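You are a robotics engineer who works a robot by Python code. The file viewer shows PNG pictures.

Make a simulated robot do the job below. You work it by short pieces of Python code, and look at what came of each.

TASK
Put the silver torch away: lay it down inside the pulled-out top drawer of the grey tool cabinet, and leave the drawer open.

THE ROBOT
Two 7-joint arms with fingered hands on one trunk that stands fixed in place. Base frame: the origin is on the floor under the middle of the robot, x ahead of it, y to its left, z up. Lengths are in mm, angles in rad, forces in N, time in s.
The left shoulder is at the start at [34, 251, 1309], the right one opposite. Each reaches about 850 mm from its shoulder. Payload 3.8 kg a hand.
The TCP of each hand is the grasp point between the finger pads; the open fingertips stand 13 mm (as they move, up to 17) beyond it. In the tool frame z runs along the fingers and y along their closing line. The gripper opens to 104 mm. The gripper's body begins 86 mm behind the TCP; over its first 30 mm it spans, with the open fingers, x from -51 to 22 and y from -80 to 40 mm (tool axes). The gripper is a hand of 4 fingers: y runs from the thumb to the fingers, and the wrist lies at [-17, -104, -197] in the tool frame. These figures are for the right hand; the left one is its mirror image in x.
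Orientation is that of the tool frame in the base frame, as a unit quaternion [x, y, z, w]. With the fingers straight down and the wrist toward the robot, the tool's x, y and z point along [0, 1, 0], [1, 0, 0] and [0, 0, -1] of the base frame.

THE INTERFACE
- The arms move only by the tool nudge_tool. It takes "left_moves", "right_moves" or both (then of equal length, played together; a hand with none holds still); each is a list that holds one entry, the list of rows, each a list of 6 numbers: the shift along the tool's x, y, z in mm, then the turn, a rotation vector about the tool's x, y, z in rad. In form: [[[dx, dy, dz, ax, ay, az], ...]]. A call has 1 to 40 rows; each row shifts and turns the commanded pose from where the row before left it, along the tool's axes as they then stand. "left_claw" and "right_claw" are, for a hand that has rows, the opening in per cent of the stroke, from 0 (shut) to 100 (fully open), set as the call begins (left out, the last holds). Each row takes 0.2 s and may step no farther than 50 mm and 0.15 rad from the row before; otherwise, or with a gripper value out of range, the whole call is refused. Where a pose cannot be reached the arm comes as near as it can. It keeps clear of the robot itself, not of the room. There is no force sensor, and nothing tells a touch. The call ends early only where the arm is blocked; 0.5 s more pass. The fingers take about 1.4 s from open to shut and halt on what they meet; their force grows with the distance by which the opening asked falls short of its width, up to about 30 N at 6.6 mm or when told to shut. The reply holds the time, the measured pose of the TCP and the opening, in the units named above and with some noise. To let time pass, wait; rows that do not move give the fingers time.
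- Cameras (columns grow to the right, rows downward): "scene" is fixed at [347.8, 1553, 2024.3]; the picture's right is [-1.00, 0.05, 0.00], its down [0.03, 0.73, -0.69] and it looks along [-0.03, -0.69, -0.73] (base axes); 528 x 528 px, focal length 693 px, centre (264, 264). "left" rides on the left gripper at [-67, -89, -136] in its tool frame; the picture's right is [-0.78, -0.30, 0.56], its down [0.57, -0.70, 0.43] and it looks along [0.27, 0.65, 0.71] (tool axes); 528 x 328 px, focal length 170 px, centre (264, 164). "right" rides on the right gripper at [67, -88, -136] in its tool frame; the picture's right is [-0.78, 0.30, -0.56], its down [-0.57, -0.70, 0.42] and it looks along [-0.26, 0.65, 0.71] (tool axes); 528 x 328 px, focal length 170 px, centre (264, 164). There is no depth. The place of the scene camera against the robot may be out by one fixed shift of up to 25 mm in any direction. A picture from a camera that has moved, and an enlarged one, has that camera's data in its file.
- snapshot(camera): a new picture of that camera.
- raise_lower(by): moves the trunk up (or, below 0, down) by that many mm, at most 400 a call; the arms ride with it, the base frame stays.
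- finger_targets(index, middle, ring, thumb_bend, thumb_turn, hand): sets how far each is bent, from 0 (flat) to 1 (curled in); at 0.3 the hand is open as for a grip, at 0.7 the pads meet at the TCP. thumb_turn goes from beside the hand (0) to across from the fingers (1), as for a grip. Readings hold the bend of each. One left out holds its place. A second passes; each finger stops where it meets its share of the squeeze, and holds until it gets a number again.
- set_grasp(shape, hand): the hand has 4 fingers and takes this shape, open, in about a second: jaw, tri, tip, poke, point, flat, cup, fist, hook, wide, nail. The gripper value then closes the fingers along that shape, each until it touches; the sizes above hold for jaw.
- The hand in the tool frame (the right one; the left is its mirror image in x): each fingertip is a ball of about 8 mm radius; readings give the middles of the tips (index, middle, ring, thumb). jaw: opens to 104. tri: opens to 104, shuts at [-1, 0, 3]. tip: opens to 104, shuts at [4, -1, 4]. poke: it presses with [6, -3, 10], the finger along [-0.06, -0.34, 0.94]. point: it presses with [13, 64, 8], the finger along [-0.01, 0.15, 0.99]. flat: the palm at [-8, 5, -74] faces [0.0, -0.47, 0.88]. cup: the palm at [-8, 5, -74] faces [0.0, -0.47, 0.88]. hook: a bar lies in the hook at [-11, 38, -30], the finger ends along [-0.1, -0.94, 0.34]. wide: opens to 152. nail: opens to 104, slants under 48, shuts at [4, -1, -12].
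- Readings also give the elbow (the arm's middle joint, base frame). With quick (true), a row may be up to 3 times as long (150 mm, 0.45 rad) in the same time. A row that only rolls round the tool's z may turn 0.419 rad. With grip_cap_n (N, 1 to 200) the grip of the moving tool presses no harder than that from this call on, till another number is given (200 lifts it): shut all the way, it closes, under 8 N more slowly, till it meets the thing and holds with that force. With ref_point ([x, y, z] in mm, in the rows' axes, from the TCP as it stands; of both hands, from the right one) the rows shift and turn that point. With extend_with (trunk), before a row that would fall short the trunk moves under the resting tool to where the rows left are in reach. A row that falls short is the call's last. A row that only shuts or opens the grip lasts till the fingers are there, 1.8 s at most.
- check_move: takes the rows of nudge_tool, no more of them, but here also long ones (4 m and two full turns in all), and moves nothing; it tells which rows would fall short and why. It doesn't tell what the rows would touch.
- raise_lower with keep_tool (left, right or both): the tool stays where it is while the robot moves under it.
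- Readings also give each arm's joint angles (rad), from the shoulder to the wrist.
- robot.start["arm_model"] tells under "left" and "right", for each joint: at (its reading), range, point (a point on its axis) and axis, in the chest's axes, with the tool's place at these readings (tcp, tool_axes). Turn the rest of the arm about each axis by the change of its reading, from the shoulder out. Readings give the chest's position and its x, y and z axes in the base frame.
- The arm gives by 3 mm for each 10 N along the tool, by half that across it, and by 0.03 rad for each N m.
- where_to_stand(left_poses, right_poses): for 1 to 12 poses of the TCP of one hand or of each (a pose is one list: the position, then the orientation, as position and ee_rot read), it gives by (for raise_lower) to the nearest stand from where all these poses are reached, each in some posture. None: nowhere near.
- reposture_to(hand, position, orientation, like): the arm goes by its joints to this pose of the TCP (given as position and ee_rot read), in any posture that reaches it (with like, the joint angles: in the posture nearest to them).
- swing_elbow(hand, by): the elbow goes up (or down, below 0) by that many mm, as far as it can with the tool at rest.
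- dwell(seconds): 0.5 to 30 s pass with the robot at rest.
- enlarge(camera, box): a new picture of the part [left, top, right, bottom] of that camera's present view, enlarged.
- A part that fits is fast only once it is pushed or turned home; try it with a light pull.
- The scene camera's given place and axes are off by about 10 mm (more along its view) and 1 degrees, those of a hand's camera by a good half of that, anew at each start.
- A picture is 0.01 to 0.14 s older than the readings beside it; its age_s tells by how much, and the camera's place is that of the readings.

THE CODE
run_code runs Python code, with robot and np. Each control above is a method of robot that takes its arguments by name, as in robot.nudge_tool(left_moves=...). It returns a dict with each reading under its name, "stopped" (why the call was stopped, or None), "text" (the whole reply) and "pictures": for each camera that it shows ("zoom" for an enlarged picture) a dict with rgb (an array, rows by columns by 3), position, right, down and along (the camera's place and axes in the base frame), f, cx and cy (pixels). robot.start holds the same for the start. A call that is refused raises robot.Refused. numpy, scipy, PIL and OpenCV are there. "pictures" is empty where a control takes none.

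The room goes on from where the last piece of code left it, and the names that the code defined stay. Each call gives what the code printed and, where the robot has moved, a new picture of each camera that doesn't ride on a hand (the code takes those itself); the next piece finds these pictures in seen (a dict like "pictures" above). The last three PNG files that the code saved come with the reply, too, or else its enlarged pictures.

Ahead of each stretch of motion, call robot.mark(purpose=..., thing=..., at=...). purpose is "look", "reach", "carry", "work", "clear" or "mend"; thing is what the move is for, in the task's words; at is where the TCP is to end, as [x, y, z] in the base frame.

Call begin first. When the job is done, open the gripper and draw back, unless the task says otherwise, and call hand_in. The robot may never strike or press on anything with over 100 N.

Request:
begin()

```text
The code runs in /workdir/runs/start0.
time_s: 0.0
left_position: [304.8, 403.0, 1197.5]
left_ee_rot: [0.707, 0.707, -0.001, -0.001]
left_width: 103.4
left_shape: jaw
left_bend: [0.3, 0.3, 0.3, 0.3, 0.98]
left_fingertips: [[-12.9, 59.6, 3.0], [11.2, 59.8, 3.8], [35.1, 60.1, 0.4], [0.1, -60.3, 0.3]]
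left_joint angles: [1.141, 2.046, -0.85, 2.512, 1.562, -1.033, 0.644]
left_elbow: [-70.9, 547.7, 1384.4]
right_position: [424.2, 77.1, 1179.9]
right_ee_rot: [0.707, 0.707, -0.001, 0.0]
right_width: 103.6
right_shape: jaw
right_bend: [0.3, 0.3, 0.3, 0.3, 0.98]
right_fingertips: [[11.8, 59.0, 3.1], [-10.9, 59.8, 4.1], [-34.9, 58.9, -0.1], [0.5, -59.7, 0.8]]
right_joint angles: [1.965, 0.049, -1.677, 1.827, -1.88, 1.529, -1.34]
right_elbow: [337.9, -238.7, 1419.7]
trunk travel left (down, up): [-460.0, 296.0]
chest position: [15.7, 2.4, 1308.6]
chest axes: [[0.9993, 0.0003, -0.0379], [-0.0004, 1.0, -0.0016], [0.0379, 0.0016, 0.9993]]
at 0 s; pictures: scene
```

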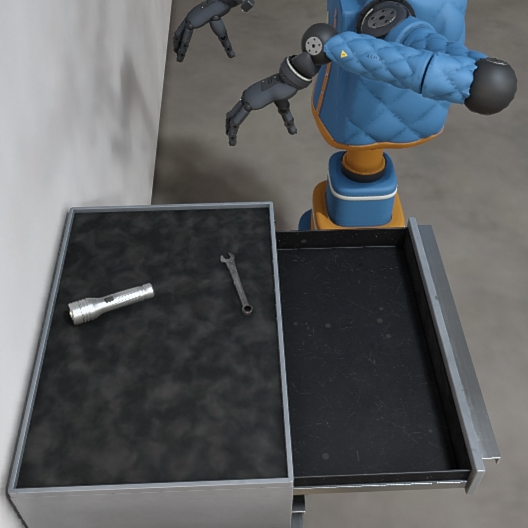

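```python
from PIL import Image
import json
print({k:v for k,v in robot.start.items() if k not in ('pictures','text')})
p=robot.start['pictures']['scene']
print({k:v for k,v in p.items() if k!='rgb'})
Image.fromarray(p['rgb']).resize((1056,1056),Image.LANCZOS).save('s0.png')
r=robot.snapshot(camera='left'); pl=r['pictures']['left']
print({k:v for k,v in pl.items() if k!='rgb'})
Image.fromarray(pl['rgb']).resize((1056,656),Image.LANCZOS).save('l0.png')
r=robot.enlarge(camera='scene',box=[50,245,170,365]); z=r['pictures']['zoom']
print({k:v for k,v in z.items() if k!='rgb'}, z['rgb'].shape)
Image.fromarray(z['rgb']).save('z0.png')
```

```text
{'stopped': None, 'time_s': 0.0, 'left_position': [304.8, 403.0, 1197.5], 'left_ee_rot': [0.707, 0.707, -0.001, -0.001], 'left_width': 103.4, 'left_shape': 'jaw', 'left_bend': [0.3, 0.3, 0.3, 0.3, 0.98], 'left_fingertips': [[-12.9, 59.6, 3.0], [11.2, 59.8, 3.8], [35.1, 60.1, 0.4], [0.1, -60.3, 0.3]], 'left_joint angles': [1.141, 2.046, -0.85, 2.512, 1.562, -1.033, 0.644], 'left_elbow': [-70.9, 547.7, 1384.4], 'right_position': [424.2, 77.1, 1179.9], 'right_ee_rot': [0.707, 0.707, -0.001, 0.0], 'right_width': 103.6, 'right_shape': 'jaw', 'right_bend': [0.3, 0.3, 0.3, 0.3, 0.98], 'right_fingertips': [[11.8, 59.0, 3.1], [-10.9, 59.8, 4.1], [-34.9, 58.9, -0.1], [0.5, -59.7, 0.8]], 'right_joint angles': [1.965, 0.049, -1.677, 1.827, -1.88, 1.529, -1.34], 'right_elbow': [337.9, -238.7, 1419.7], 'trunk travel left (down, up)': [-460.0, 296.0], 'chest position': [15.7, 2.4, 1308.6], 'chest axes': [[0.9993, 0.0003, -0.0379], [-0.0004, 1.0, -0.0016], [0.0379, 0.0016, 0.9993]], 'arm_model': {'left': {'at': [1.14197, 2.04553, -0.85085, 2.51066, 1.56242, -1.03393, 0.64385], 'range': [[-1.15192, 2.96706], [-0.40143, 2.56563], [-2.56563, 2.56563],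 [0.03491, 2.51327], [-2.86234, 2.86234], [-2.00713, 2.00713], [-3.00197, 3.00197]], 'point': [[17.4, 179.5, 1.1], [17.4, 248.5, 1.2], [-22.9, 334.5, 19.6], [-90.7, 545.3, 72.2], [4.6, 520.0, 86.8], [177.8, 415.6, 94.3], [212.6, 415.8, 51.7]], 'axis': [[0.0001, -1.0, -0.0016], [0.414, -0.0014, 0.9103], [0.4161, -0.8891, -0.1906], [0.2226, 0.3029, -0.9267], [-0.856, 0.5156, -0.0371], [-0.4646, -0.799, -0.3818], [-0.6324, -0.0024, 0.7746]], 'slides': [False, False, False, False, False, False, False], 'tcp': [289.9, 399.4, -98.1], 'tool_axes': [[-0.0004, 1.0, 0.0028], [0.9992, 0.0003, 0.0389], [0.0389, 0.0028, -0.9992]]}, 'right': {'at': [1.96507, 0.04817, -1.67761, 1.82701, -1.87937, 1.52961, -1.34129], 'range': [[-1.15192, 2.96706], [-0.40143, 2.56563], [-2.56563, 2.56563], [0.03491, 2.51327], [-2.86234, 2.86234], [-2.00713, 2.00713], [-3.00197, 3.00197]], 'point': [[17.4, -183.7, 0.5], [17.4, -252.7, 0.4], [106.5, -257.5, 37.6], [317.0, -239.1, 122.3], [329.6, -140.4, 116.2], [299.0, 56.6, 81.2], [333.8, 56.7, 38.5]], 'axis': [[0.0001, -1.0, -0.0016], [0.3859, 0.0015, -0.9225], [0.9215, -0.0488, 0.3854], [-0.379, 0.1049, 0.9194], [-0.151, 0.9732, -0.1733], [-0.7547, -0.2268, -0.6156], [0.6316, 0.0022, -0.7753]], 'slides': [False, False, False, False, False, False, False], 'tcp': [410.8, 73.9, -111.3], 'tool_axes': [[-0.0008, 1.0, 0.0022], [0.9993, 0.0007, 0.0379], [0.0379, 0.0022, -0.9993]]}}}
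{'position': array([ 347.8, 1553. , 2024.3]), 'right': array([-0.999 ,  0.0455,  0.    ]), 'down': array([ 0.0331,  0.7264, -0.6865]), 'along': array([-0.0312, -0.6858, -0.7271]), 'f': 693.4, 'cx': 264.0, 'cy': 264.0, 'age_s': 0.087}
{'position': array([ 215.4,  334.9, 1334.2]), 'right': array([-0.2958, -0.7768, -0.556 ]), 'down': array([-0.7006,  0.5721, -0.4264]), 'along': array([ 0.6492,  0.2634, -0.7136]), 'f': 170.4, 'cx': 264.0, 'cy': 164.0, 'age_s': 0.099}
{'position': array([ 347.8, 1553. , 2024.3]), 'right': array([-0.999 ,  0.0455,  0.    ]), 'down': array([ 0.0331,  0.7264, -0.6865]), 'along': array([-0.0312, -0.6858, -0.7271]), 'f': 3051.1, 'cx': 941.6, 'cy': 83.6, 'age_s': 0.087} (528, 528, 3)
at 0 s; pictures: s0.png, l0.png, z0.png
```

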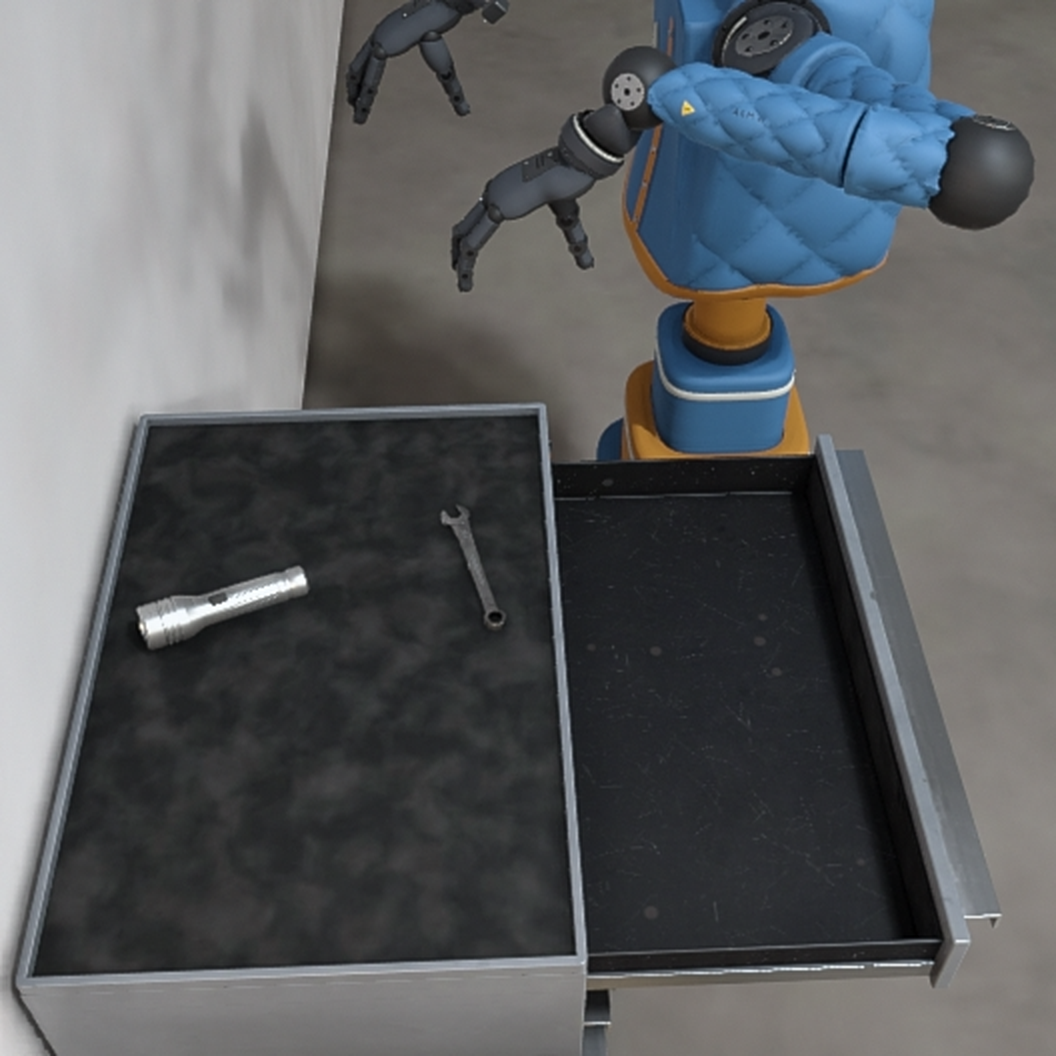

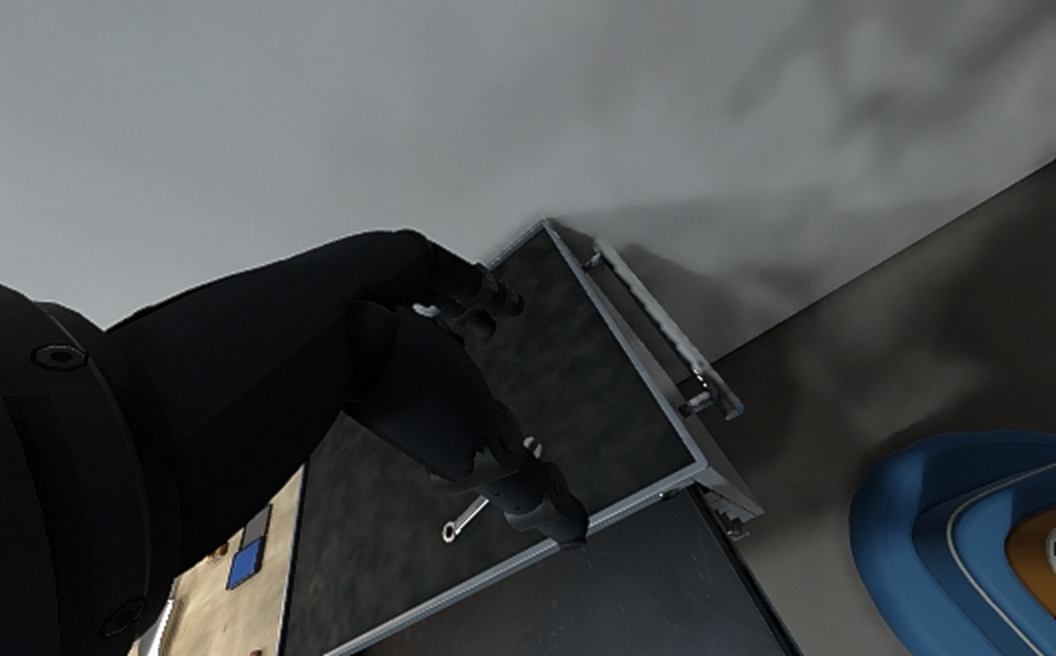

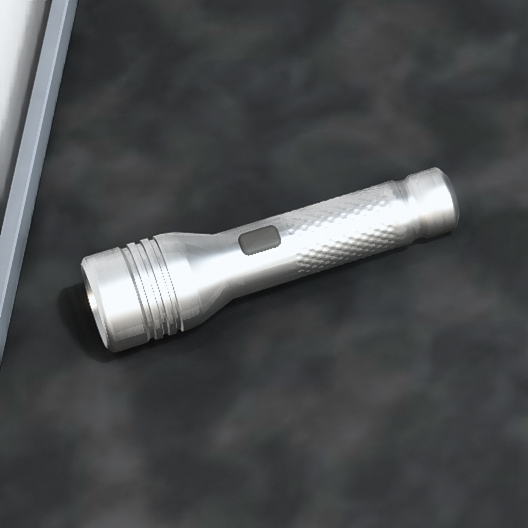

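```python
r=robot.snapshot(camera='right'); pr=r['pictures']['right']
print({k:v for k,v in pr.items() if k!='rgb'})
Image.fromarray(pr['rgb']).resize((1584,984),Image.LANCZOS).save('r0.png')
r=robot.enlarge(camera='left',box=[200,90,400,290]); zl=r['pictures']['zoom']
print({k:v for k,v in zl.items() if k!='rgb'}, zl['rgb'].shape)
im=np.clip(255*(zl['rgb']/255.)**0.6,0,255).astype(np.uint8)
Image.fromarray(im).resize((im.shape[1]*3,im.shape[0]*3),Image.LANCZOS).save('zl0.png')
```

```text
{'position': array([ 336.7,  144.8, 1318.2]), 'right': array([ 0.2979, -0.775 ,  0.5573]), 'down': array([-0.7018, -0.5735, -0.4225]), 'along': array([ 0.647 , -0.2653, -0.7148]), 'f': 170.4, 'cx': 264.0, 'cy': 164.0, 'age_s': 0.094}
{'position': array([ 215.4,  334.9, 1334.2]), 'right': array([-0.2958, -0.7768, -0.556 ]), 'down': array([-0.7006,  0.5721, -0.4264]), 'along': array([ 0.6492,  0.2634, -0.7136]), 'f': 279.5, 'cx': 205.0, 'cy': 121.4, 'age_s': 0.099} (328, 528, 3)
at 0 s; pictures: r0.png, zl0.png
```

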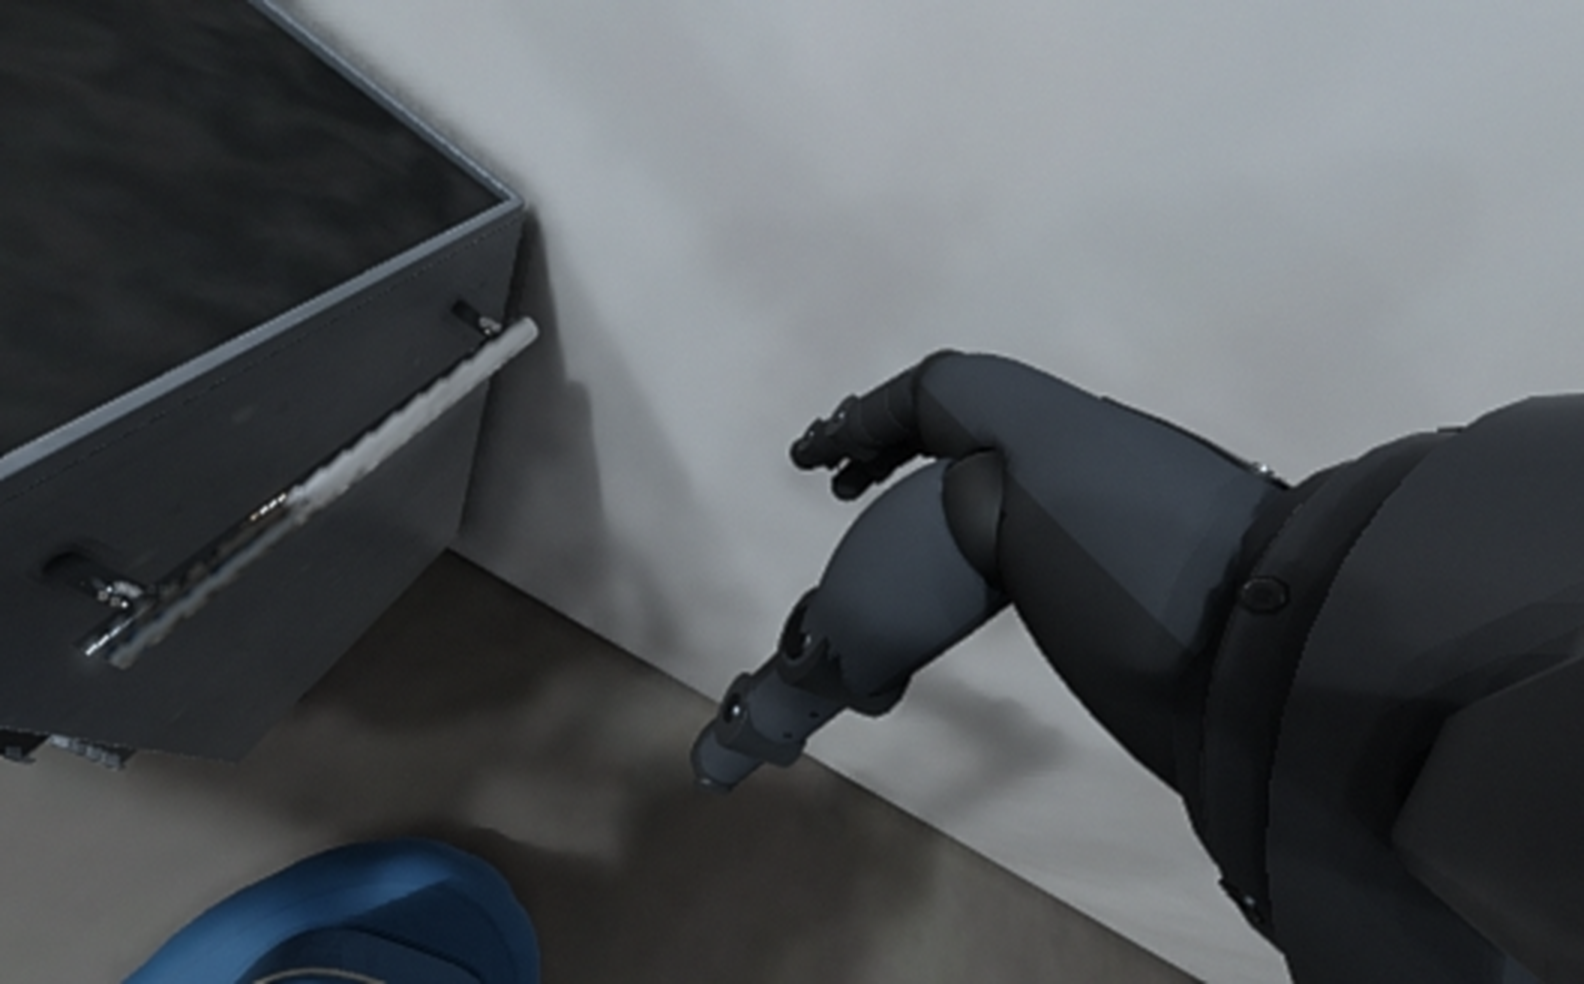

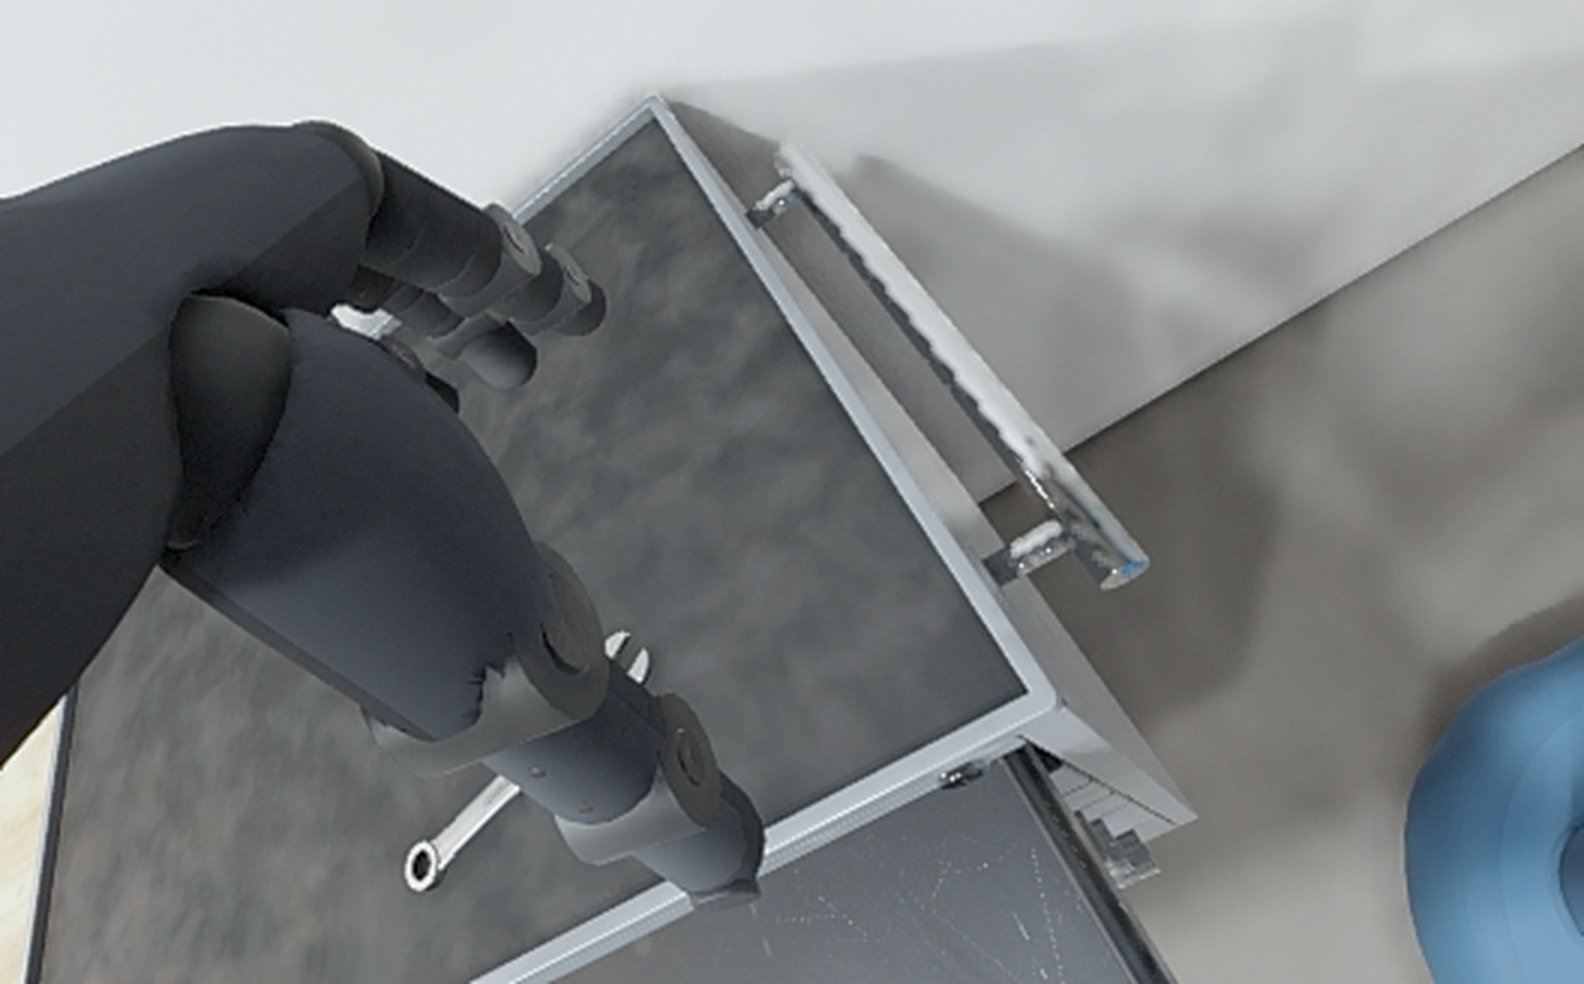

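```python
ps=robot.start['pictures']['scene']
def ray(p,u,v):
    d=np.array(p['along'])+np.array(p['right'])*(u-p['cx'])/p['f']+np.array(p['down'])*(v-p['cy'])/p['f']
    return np.array(p['position'],float),d/np.linalg.norm(d)
def tri(*rs):
    A=np.zeros((3,3));b=np.zeros(3)
    for o,d in rs:
        M=np.eye(3)-np.outer(d,d);A+=M;b+=M@o
    x=np.linalg.solve(A,b)
    return x.round(1),[round(float(np.linalg.norm((np.eye(3)-np.outer(d,d))@(x-o))),1) for o,d in rs]
def onz(r,z):
    o,d=r;return (o+d*(z-o[2])/d[2]).round(1)
def proj(p,x):
    d=np.array(x)-p['position'];z=d@p['along']
    return np.array([p['cx']+p['f']*(d@p['right'])/z,p['cy']+p['f']*(d@p['down'])/z])
print('back near corner',tri(ray(ps,139/2,416/2),ray(zl,655/3,95/3),ray(pr,524/3,201/3)))
print('back near corner L R',tri(ray(zl,655/3,95/3),ray(pr,524/3,201/3)))
print('front near corner',tri(ray(ps,546/2,404/2),ray(zl,1058/3,703/3)))
print('wrench ring',tri(ray(ps,495/2,620/2),ray(zl,421/3,865/3)))
Z={}
for n,b in dict(a=[250,180,450,380],b=[400,410,510,520],c=[240,420,340,520]).items():
    r=robot.enlarge(camera='scene',box=b); Z[n]=r['pictures']['zoom']
    im=np.clip(255*(Z[n]['rgb']/255.)**0.6,0,255).astype(np.uint8)
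    Image.fromarray(im).resize((1056,1056),Image.LANCZOS).save(f'z{n}.png')
```

```text
back near corner (array([738.5, 359.4, 967.9]), [3.1, 1.5, 4.1])
back near corner L R (array([749.8, 361.7, 960.9]), [1.3, 1.3])
front near corner (array([276.7, 361.7, 968.4]), [3.8, 3.8])
wrench ring (array([343.3, 678.2, 967.1]), [2.8, 2.8])
at 0 s; pictures: za.png, zb.png, zc.png
```

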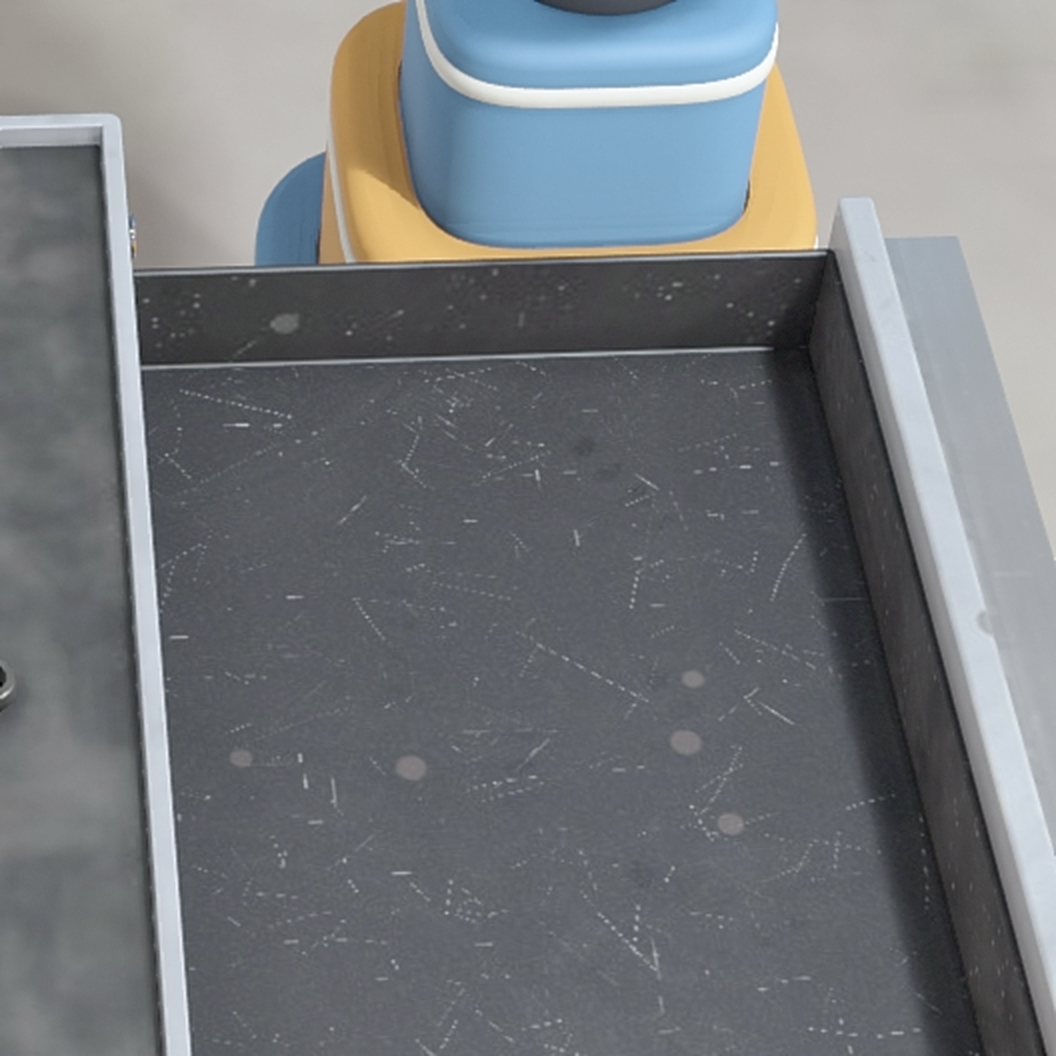

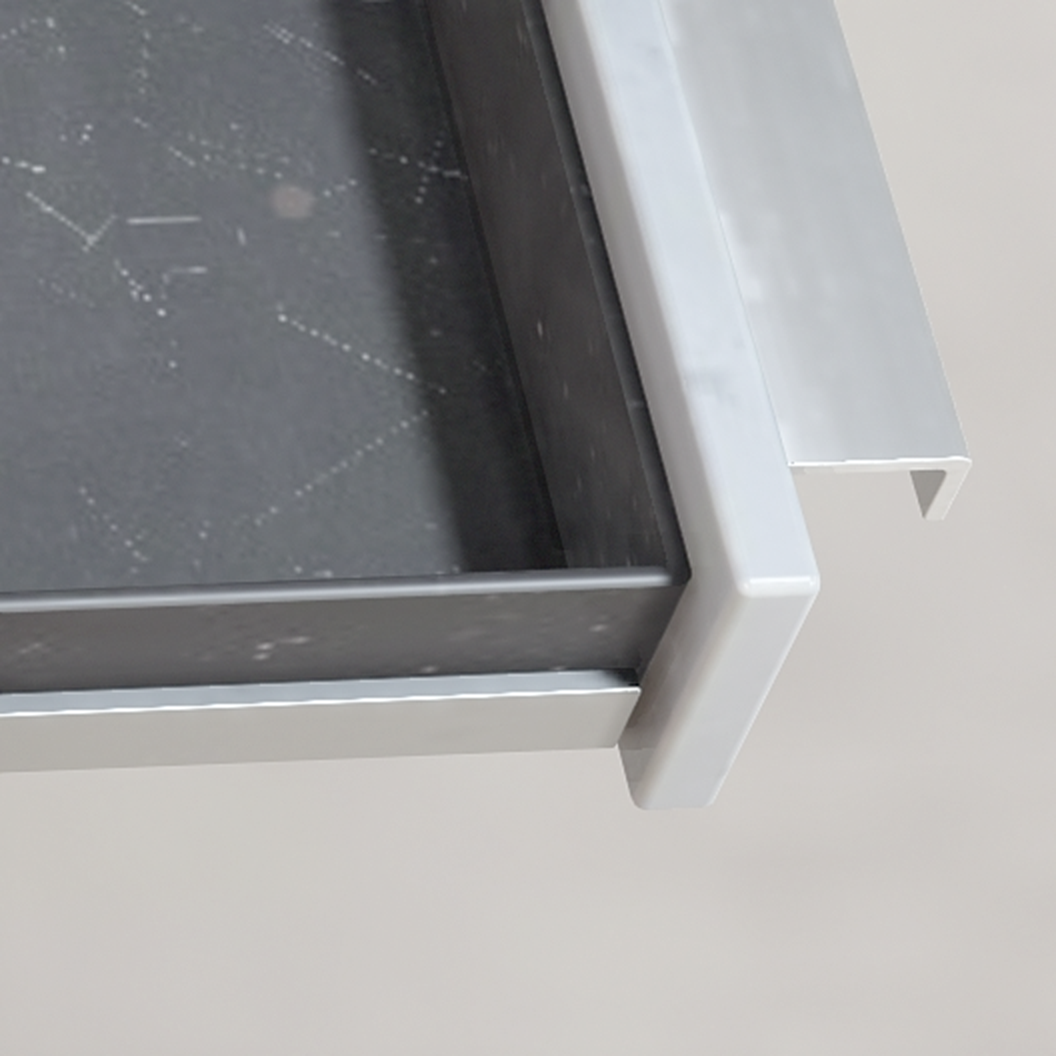

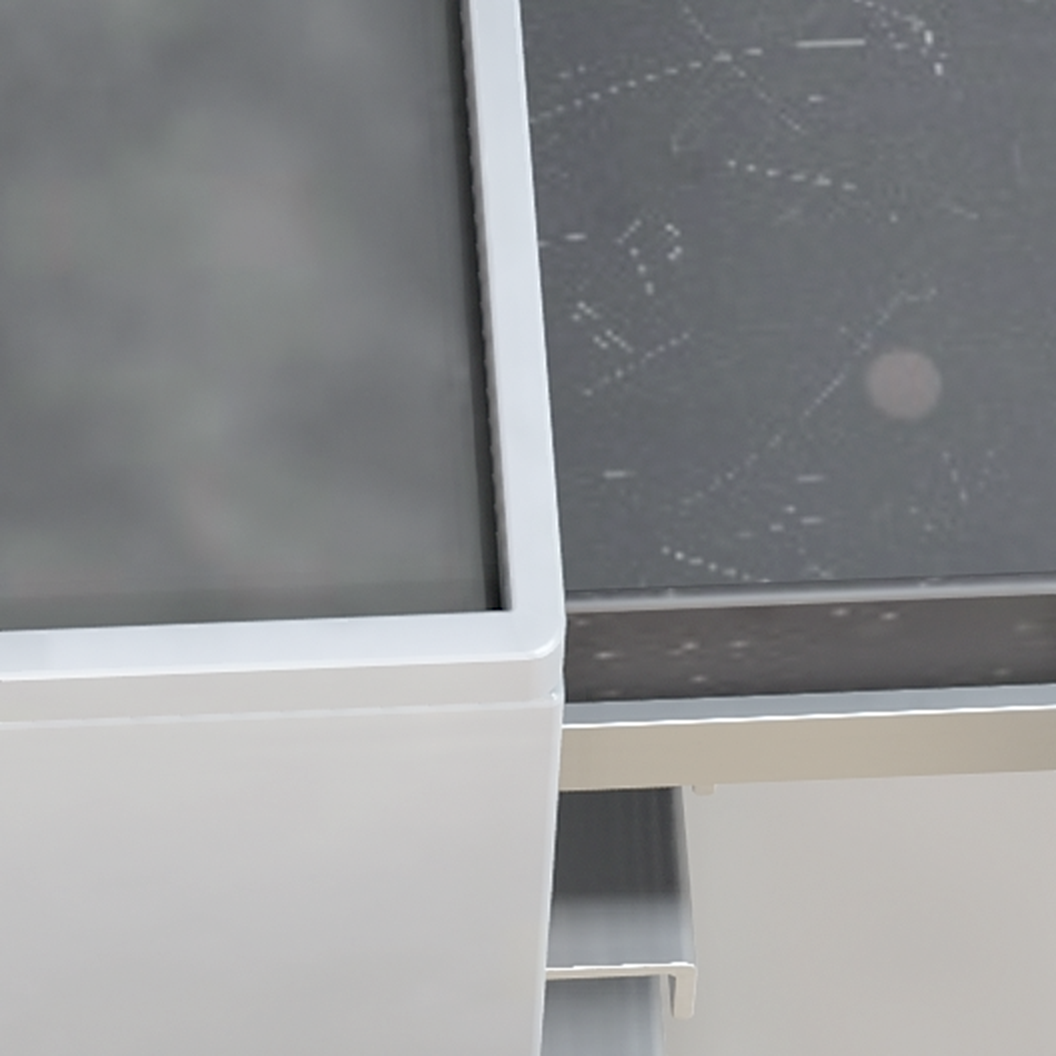

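```python
for n,(u,v) in dict(bn=(139,416),fn=(546,404),ff=(586,963),bf=(17,987)).items():
    print(n,onz(ray(ps,u/2,v/2),968))
z0=z
for zz in (975,980,985):
    print(zz,'head',onz(ray(z0,95,305),zz),'tail',onz(ray(z0,450,198),zz),'switch',onz(ray(z0,260,240),zz+15))
# widths
def width(p,a,b,zz):
    o,d=ray(p,*a);o,e=ray(p,*b);m=(d+e)/2;t=(zz-o[2])/m[2];return np.linalg.norm(d-e)*t
print('head w',width(z0,(100,252),(128,348),982),'body w',width(z0,(340,197),(359,260),978),'tail',width(z0,(425,170),(444,233),978))
a=Z['a'];b=Z['b'];c=Z['c']
for zz in (950,940,930,920,910):
    print(zz,'front plate near',onz(ray(a,872/2,199/2),zz),'far',onz(ray(b,818/2,580/2),zz),'side near',onz(ray(a,135/2,270/2),zz),onz(ray(a,830/2,251/2),zz),'side far',onz(ray(c,570/2,600/2),zz),onz(ray(b,680/2,575/2),zz))
for zz in (890,880,870,860,850):
    print(zz,'floor',onz(ray(a,143/2,367/2),zz),onz(ray(a,808/2,347/2),zz),onz(ray(b,565/2,565/2),zz))
r=robot.enlarge(camera='left',box=[250,210,430,328]); zl2=r['pictures']['zoom']
im=np.clip(255*(zl2['rgb']/255.)**0.6,0,255).astype(np.uint8)
Image.fromarray(im).resize((im.shape[1]*3,im.shape[0]*3),Image.LANCZOS).save('zl2.png')
```

```text
bn [735.2 362.1 968. ]
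fn [273.  362.7 968. ]
ff [ 277.6 1041.9  968. ]
bf [ 732.8 1041.5  968. ]
975 head [683.3 680.9 975. ] tail [530.4 624.9 975. ] switch [610.6 659.2 990. ]
980 head [681.7 685.1 980. ] tail [529.5 629.3 980. ] switch [609.3 663.5 995. ]
985 head [680.1 689.2 985. ] tail [528.6 633.7 985. ] switch [ 608.   667.9 1000. ]
head w 44.033685773131744 body w 29.70177880157115 tail 29.94105212744543
950 front plate near [-48.2 410.6 950. ] far [ -44.4 1028.2  950. ] side near [271.4 440.1 950. ] [-24.1 442.  950. ] side far [ 274.2 1025.   950. ] [ -20.7 1026.1  950. ]
940 front plate near [-51.9 400.  940. ] far [ -48.  1023.3  940. ] side near [270.7 429.8 940. ] [-27.6 431.6 940. ] side far [ 273.5 1020.1  940. ] [ -24.2 1021.2  940. ]
930 front plate near [-55.6 389.4 930. ] far [ -51.7 1018.4  930. ] side near [269.9 419.4 930. ] [-31.  421.3 930. ] side far [ 272.8 1015.2  930. ] [ -27.6 1016.3  930. ]
920 front plate near [-59.3 378.7 920. ] far [ -55.3 1013.5  920. ] side near [269.2 409.1 920. ] [-34.5 410.9 920. ] side far [ 272.2 1010.3  920. ] [ -31.  1011.4  920. ]
910 front plate near [-63.  368.1 910. ] far [ -59.  1008.6  910. ] side near [268.5 398.7 910. ] [-38.  400.6 910. ] side far [ 271.5 1005.4  910. ] [ -34.4 1006.5  910. ]
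890 floor [267.1 438.7 890. ] [-23.9 439.7 890. ] [-20.7 993.8 890. ]
880 floor [266.4 428.9 880. ] [-27.2 429.9 880. ] [-24.  988.9 880. ]
870 floor [265.7 419.1 870. ] [-30.5 420.1 870. ] [-27.2 984.  870. ]
860 floor [264.9 409.3 860. ] [-33.8 410.3 860. ] [-30.5 979.  860. ]
850 floor [264.2 399.5 850. ] [-37.  400.5 850. ] [-33.7 974.1 850. ]
at 0 s; pictures: zl2.png
```

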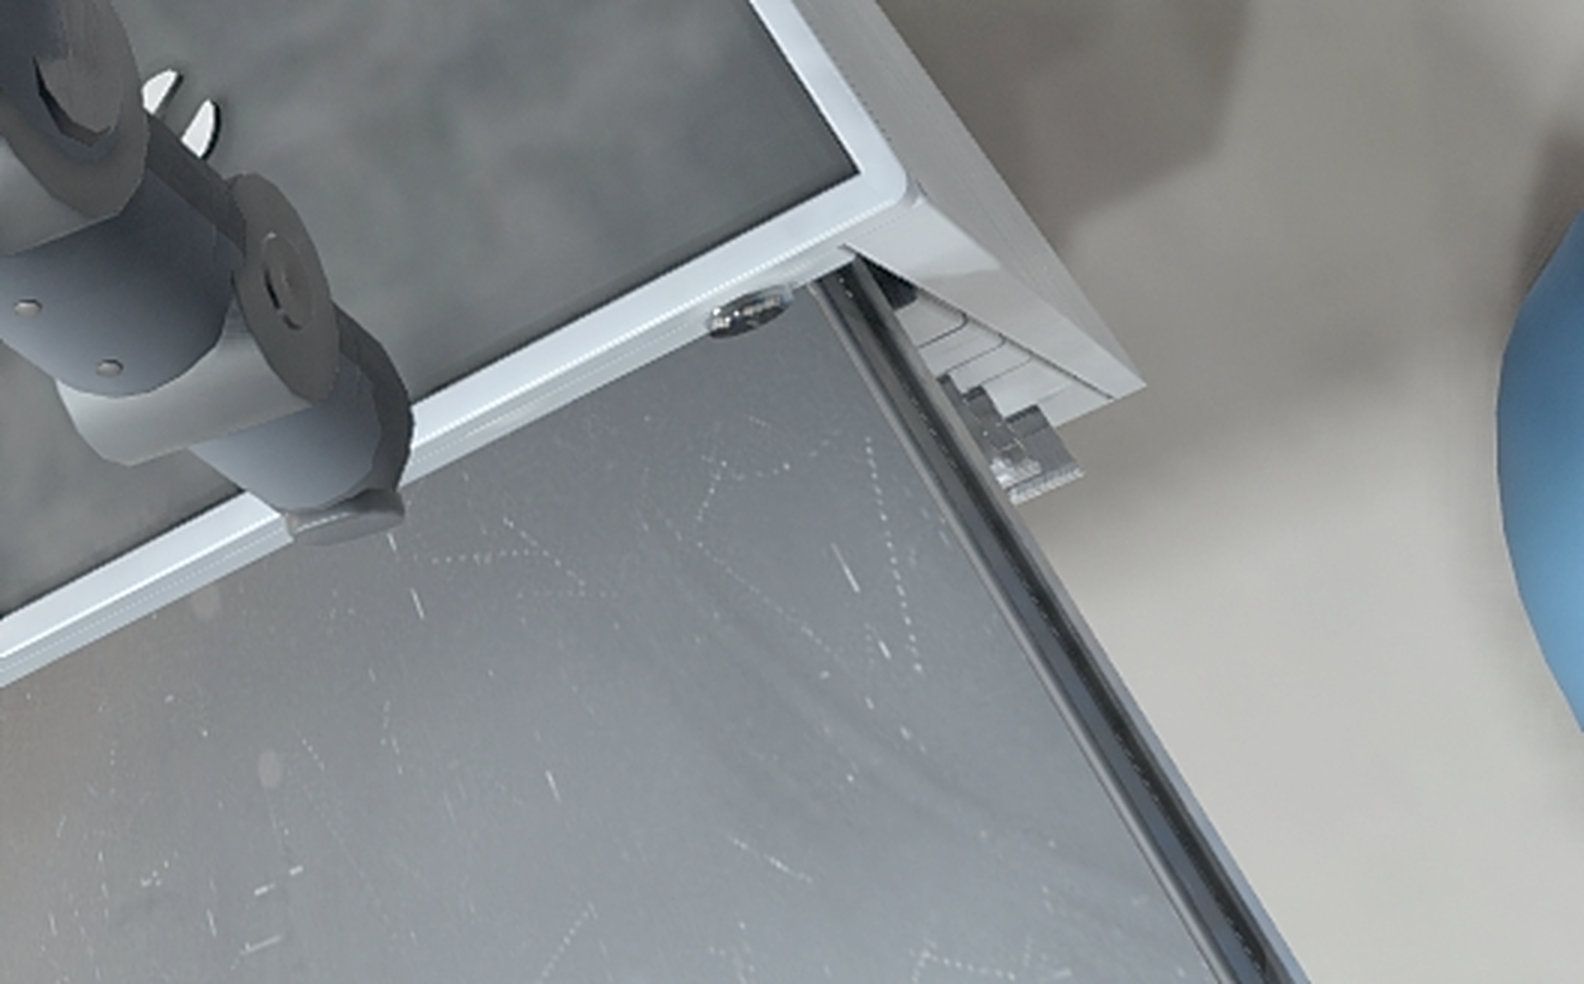

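```python
print(tri(ray(a,241/2,759/2),ray(zl2,205/3,600/3)))
print(tri(ray(a,411/2,767/2),ray(zl2,269/3,768/3)))
print(tri(ray(a,181/2,391/2),ray(zl2,868/3,440/3)))
print(tri(ray(a,291/2,416/2),ray(zl2,918/3,668/3)))
print(tri(ray(a,237/2,425/2),ray(zl2,846/3,568/3)))
from scipy.spatial.transform import Rotation as R
def frame(yaw,tilt=0.0,roll=0.0):
    # tool y (thumb->fingers) points along yaw (from +x toward +y); tilt about tool x; roll about tool y
    y=np.array([np.cos(yaw),np.sin(yaw),0]);zz=np.array([0,0,-1.]);x=np.cross(y,zz)
    return R.from_matrix(np.c_[x,y,zz])*R.from_rotvec([tilt,0,0])*R.from_rotvec([0,roll,0])
ax=np.array([681.7-529.5,685.1-629.3]);print(np.degrees(np.arctan2(ax[1],ax[0])),np.linalg.norm(ax))
for yaw in (110,-70):
  for tilt in (0,0.2,-0.2):
    q=frame(np.radians(yaw),tilt).as_quat()
    print(yaw,tilt,frame(np.radians(yaw),tilt).as_matrix()[:,2].round(2),robot.where_to_stand(left_poses=[[590,650,978,*q]])['text'])
```

```text
(array([262.3, 629.8, 862. ]), [24.3, 24.3])
(array([205.1, 631.3, 853.9]), [36.2, 36.2])
(array([250.4, 415.9, 851.1]), [2.2, 2.2])
(array([202.9, 434. , 851.2]), [2.5, 2.5])
(array([227.1, 438.2, 851.2]), [2.3, 2.3])
20.13409115057393 162.1063848218201
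110 0 [ 0.  0. -1.] by: None
110 0.2 [ 0.07 -0.19 -0.98] by: None
110 -0.2 [-0.07  0.19 -0.98] by: -300.0
-70 0 [ 0.  0. -1.] by: None
-70 0.2 [-0.07  0.19 -0.98] by: None
-70 -0.2 [ 0.07 -0.19 -0.98] by: None
at 0 s; pictures: scene
```

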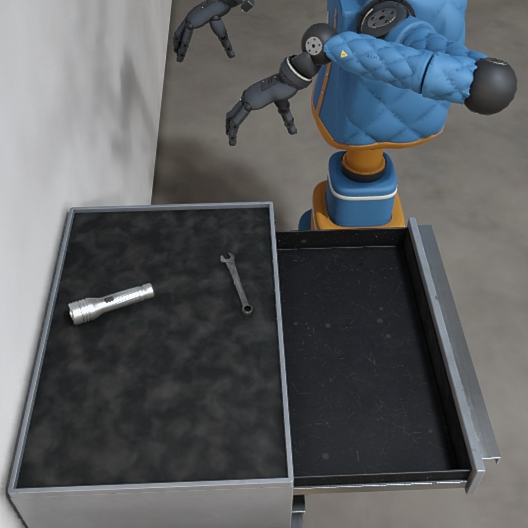

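```python
tail=np.array([529.5,629.3]);u=ax/np.linalg.norm(ax)
g=tail+u*65;print(g)
for yaw in (110,103):
 for tilt in (0,-0.1):
  out=[]
  for roll in (0,-0.1,-0.2,-0.3,-0.4,-0.5,-0.6):
    F=frame(np.radians(yaw),tilt,roll)
    rr=robot.where_to_stand(left_poses=[[*g,980,*F.as_quat()]])
    out.append((roll,rr.get('by')))
  print(yaw,tilt,F.as_matrix()[:,2].round(2),out)
print(rr.keys())
for yaw in (110,130,150,170):
  out=[]
  for roll in (0,-0.2,-0.3):
    F=frame(np.radians(yaw),0,roll)
    rr=robot.where_to_stand(left_poses=[[120,620,870,*F.as_quat()]])
    out.append((roll,rr.get('by')))
  print('drawer',yaw,out)
```

```text
[590.52782448 651.67419583]
110 0 [ 0.53  0.19 -0.83] [(0, None), (-0.1, -300.0), (-0.2, -300.0), (-0.3, -300.0), (-0.4, -300.0), (-0.5, -300.0), (-0.6, -200.0)]
110 -0.1 [ 0.5   0.27 -0.82] [(0, None), (-0.1, -300.0), (-0.2, -300.0), (-0.3, -300.0), (-0.4, -300.0), (-0.5, -300.0), (-0.6, -200.0)]
103 0 [ 0.55  0.13 -0.83] [(0, -300.0), (-0.1, -300.0), (-0.2, -300.0), (-0.3, -300.0), (-0.4, -300.0), (-0.5, -300.0), (-0.6, -200.0)]
103 -0.1 [ 0.53  0.21 -0.82] [(0, -300.0), (-0.1, -300.0), (-0.2, -300.0), (-0.3, -300.0), (-0.4, -300.0), (-0.5, -200.0), (-0.6, -200.0)]
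dict_keys(['stopped', 'text', 'by', 'pictures'])
drawer 110 [(0, 0.0), (-0.2, 0.0), (-0.3, 0.0)]
drawer 130 [(0, 0.0), (-0.2, 0.0), (-0.3, 0.0)]
drawer 150 [(0, 0.0), (-0.2, 0.0), (-0.3, 0.0)]
drawer 170 [(0, 0.0), (-0.2, 0.0), (-0.3, 0.0)]
at 0 s; pictures: scene
```

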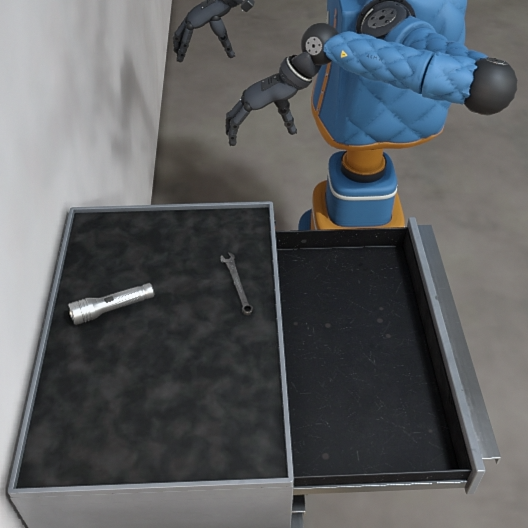

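```python
from scipy.optimize import least_squares
M=robot.start['arm_model']['left']
at=np.array(M['at']);P=np.array(M['point']);AX=np.array(M['axis']);AX/=np.linalg.norm(AX,axis=1)[:,None];RG=np.array(M['range'])
T0=np.array(M['tool_axes']).T
def fk(q,cp,ca):
    Rm=np.eye(3);t=np.zeros(3);pts=[]
    for i in range(7):
        pts.append(Rm@P[i]+t)
        Ri=R.from_rotvec(AX[i]*(q[i]-at[i])).as_matrix()
        t=t+Rm@(P[i]-Ri@P[i]);Rm=Rm@Ri
    C=np.array(ca).T
    return C@(Rm@np.array(M['tcp'])+t)+cp, C@Rm@T0, np.array(pts)@C.T+cp
cp0=np.array(robot.start['chest position']);ca0=np.array(robot.start['chest axes'])
print(fk(at,cp0,ca0))
def ik(pos,F,cp,ca,q0,w=0.5):
    def f(q):
        p,Rm,_=fk(q,cp,ca)
        return np.r_[p-pos,200*(R.from_matrix(Rm)*F.inv()).as_rotvec(),w*(q-q0)]
    s=least_squares(f,np.clip(q0,RG[:,0]+1e-3,RG[:,1]-1e-3),bounds=(RG[:,0],RG[:,1]))
    return s.x,np.linalg.norm(s.fun[:6])
for by in (0,-100,-200,-300):
  for roll in (-0.1,-0.2,-0.3,-0.4,-0.5):
    cp=cp0+[0,0,by]
    q,e=ik(np.array([*g,980]),frame(np.radians(110),0,roll),cp,ca0,at)
    pts=fk(q,cp,ca0)[2]
    print(by,roll,q.round(2),round(e,1),pts[3].round(),pts[5].round(),np.linalg.norm(pts[5]-pts[1]).round())
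def rows_between(p0,F0,p1,F1,n):
    rows=[];rv=(F0.inv()*F1).as_rotvec()/n;F=F0
    for i in range(n):
        rows.append([*F.inv().apply((np.array(p1)-p0)/n),*rv]);F=F*R.from_rotvec(rv)
    return rows
p0=np.array(robot.start['left_position']);F0=R.from_quat(robot.start['left_ee_rot'])
for roll in (-0.2,-0.4):
    print(robot.check_move(left_moves=[rows_between(p0,F0,[*g,980],frame(np.radians(110),0,roll),16)])['text'])
```

```text
(array([ 301.51932,  401.73001, 1198.94242]), array([[-6.93600000e-04,  9.99974750e-01,  1.00197000e-03],
       [ 1.00000436e+00,  6.62000000e-04,  1.21295000e-03],
       [ 1.21320000e-03,  1.00261000e-03, -9.99979350e-01]]), array([[  33.05771,  181.90698, 1308.75257],
       [  33.0339 ,  250.90714, 1308.7421 ],
       [  -6.57493,  336.92449, 1328.51899],
       [ -72.41825,  547.78831, 1383.31451],
       [  23.3785 ,  522.54026, 1394.3329 ],
       [ 196.78327,  418.20422, 1395.43041],
       [ 229.94429,  418.3465 , 1351.54099]]))
0 -0.1 [ 1.34  0.56 -1.33  0.19  0.76 -1.26  1.74] 15.0 [ 313.  398. 1239.] [ 572.  533. 1174.] 623.0
0 -0.2 [ 1.34  0.56 -1.46  0.19  0.87 -1.21  1.81] 2.7 [ 312.  398. 1236.] [ 570.  533. 1169.] 623.0
0 -0.3 [ 1.25  0.75 -1.3   0.6   0.69 -1.29  2.03] 0.0 [ 275.  449. 1227.] [ 557.  528. 1163.] 610.0
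0 -0.4 [ 1.17  0.83 -1.22  0.79  0.59 -1.29  2.16] 0.0 [ 252.  471. 1217.] [ 540.  522. 1154.] 595.0
0 -0.5 [ 1.08  0.89 -1.15  0.92  0.5  -1.28  2.28] 0.0 [ 233.  484. 1208.] [ 524.  516. 1144.] 582.0
-100 -0.1 [ 1.53  0.57 -1.5   0.19  0.87 -1.41  1.64] 5.5 [ 320.  400. 1190.] [ 585.  538. 1173.] 623.0
-100 -0.2 [ 1.46  0.74 -1.34  0.56  0.73 -1.49  1.82] 0.0 [ 288.  448. 1179.] [ 574.  534. 1169.] 612.0
-100 -0.3 [ 1.38  0.85 -1.24  0.8   0.66 -1.51  1.96] 0.0 [ 262.  476. 1166.] [ 557.  528. 1163.] 594.0
-100 -0.4 [ 1.3   0.93 -1.17  0.96  0.6  -1.5   2.07] 0.0 [ 242.  492. 1155.] [ 540.  522. 1154.] 577.0
-100 -0.5 [ 1.22  0.98 -1.11  1.09  0.54 -1.47  2.18] 0.0 [ 225.  504. 1145.] [ 524.  516. 1144.] 562.0
-200 -0.1 [ 1.71  0.57 -1.49  0.19  0.81 -1.54  1.54] 7.0 [ 319.  400. 1142.] [ 583.  537. 1172.] 623.0
-200 -0.2 [ 1.66  0.73 -1.36  0.53  0.71 -1.62  1.71] 0.0 [ 292.  444. 1129.] [ 574.  534. 1169.] 614.0
-200 -0.3 [ 1.58  0.85 -1.25  0.79  0.65 -1.65  1.84] 0.0 [ 267.  475. 1111.] [ 557.  528. 1163.] 595.0
-200 -0.4 [ 1.5   0.93 -1.17  0.97  0.6  -1.64  1.94] 0.0 [ 248.  493. 1097.] [ 540.  522. 1154.] 576.0
-200 -0.5 [ 1.42  0.99 -1.11  1.1   0.55 -1.62  2.04] 0.0 [ 231.  506. 1085.] [ 524.  516. 1144.] 559.0
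-300 -0.1 [ 1.86  0.55 -1.25  0.19  0.5  -1.64  1.44] 19.0 [ 311.  395. 1091.] [ 568.  529. 1166.] 623.0
-300 -0.2 [ 1.89  0.56 -1.51  0.19  0.77 -1.59  1.5 ] 5.9 [ 310.  397. 1091.] [ 567.  531. 1167.] 623.0
-300 -0.3 [ 1.83  0.73 -1.36  0.56  0.66 -1.69  1.67] 0.0 [ 284.  446. 1072.] [ 557.  528. 1163.] 612.0
-300 -0.4 [ 1.75  0.85 -1.24  0.81  0.59 -1.72  1.79] 0.0 [ 263.  475. 1051.] [ 540.  522. 1154.] 593.0
-300 -0.5 [ 1.67  0.93 -1.15  0.99  0.55 -1.72  1.88] 0.0 [ 247.  493. 1034.] [ 524.  516. 1144.] 574.0
every row is in reach
left fingertips at the last pose, as now bent (base frame): [[581.0, 711.0, 982.0], [559.0, 704.0, 976.0], [537.0, 696.0, 976.0], [610.0, 595.0, 982.0]]
every row is in reach
left fingertips at the last pose, as now bent (base frame): [[581.0, 710.0, 985.0], [561.0, 704.0, 975.0], [539.0, 696.0, 969.0], [610.0, 595.0, 982.0]]
at 0 s; pictures: scene
```

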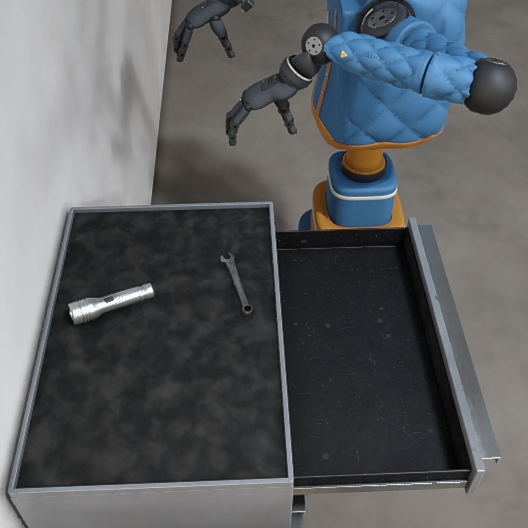

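```python
def path_rows(poses):
    rows=[]
    for (pa,Fa),(pb,Fb) in zip(poses[:-1],poses[1:]):
        rows.append([float(v) for v in (*Fa.inv().apply(np.array(pb)-np.array(pa)),*(Fa.inv()*Fb).as_rotvec())])
    return rows
def ease(n,k=0.6):
    t=np.linspace(0,1,n+1);return (1-k)*t+k*(3*t**2-2*t**3)
def line(p0,F0,p1,F1,n,k=0.6):
    rv=(F0.inv()*F1).as_rotvec()
    return [(np.array(p0)+(np.array(p1)-np.array(p0))*s,F0*R.from_rotvec(rv*s)) for s in ease(n,k)]
def show(r):
    print({k:r[k] for k in r if k.startswith('left') or k in('stopped','time_s','chest position','right_position')})
Fg=frame(np.radians(110),0,-0.25)
G=np.array([*g,980.]);pre=G-75*Fg.as_matrix()[:,2]
rows=path_rows(line(p0,F0,pre,Fg,18))
print(pre,np.abs(rows).max(0))
ck=robot.check_move(left_moves=[rows])['text'];print(ck)
if ck.startswith('every row'):
    robot.mark(purpose='reach',thing='silver torch',at=pre.round().tolist())
    r=robot.nudge_tool(left_moves=[rows],left_claw=70);show(r);last=r
    l1=robot.snapshot(camera='left')['pictures']['left']
    Image.fromarray(l1['rgb']).resize((1584,984),Image.LANCZOS).save('l1.png')
    s1=robot.enlarge(camera='scene',box=[40,170,220,350])['pictures']['zoom']
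    Image.fromarray(s1['rgb']).resize((1056,1056),Image.LANCZOS).save('s1.png')
```

```text
[ 573.09154887  645.32791051 1052.66843163] [1.26908788e+01 2.52424847e+01 1.29448418e+01 1.74071315e-02
 1.22876971e-02 1.37430554e-01]
every row is in reach
left fingertips at the last pose, as now bent (base frame): [[563.0, 704.0, 1055.0], [542.0, 698.0, 1049.0], [520.0, 689.0, 1046.0], [593.0, 588.0, 1054.0]]
{'stopped': None, 'time_s': 4.8, 'left_position': [572.3, 642.3, 1055.4], 'left_ee_rot': [-0.172, 0.977, 0.021, 0.124], 'left_width': 72.7, 'left_shape': 'jaw', 'left_bend': [0.42, 0.42, 0.42, 0.43, 0.99], 'left_fingertips': [[-11.5, 43.5, 4.3], [11.0, 43.8, 4.6], [32.8, 45.0, -0.7], [0.0, -47.0, 3.0]], 'left_joint angles': [1.176, 0.873, -0.92, 0.939, 0.48, -1.625, 1.918], 'left_elbow': [246.8, 482.0, 1233.1], 'right_position': [424.3, 77.4, 1179.7], "left joints allow a turn about the tool's z of": [1.571, -0.349], 'chest position': [17.8, 2.7, 1309.7]}
at 5 s; pictures: scene, l1.png, s1.png
```

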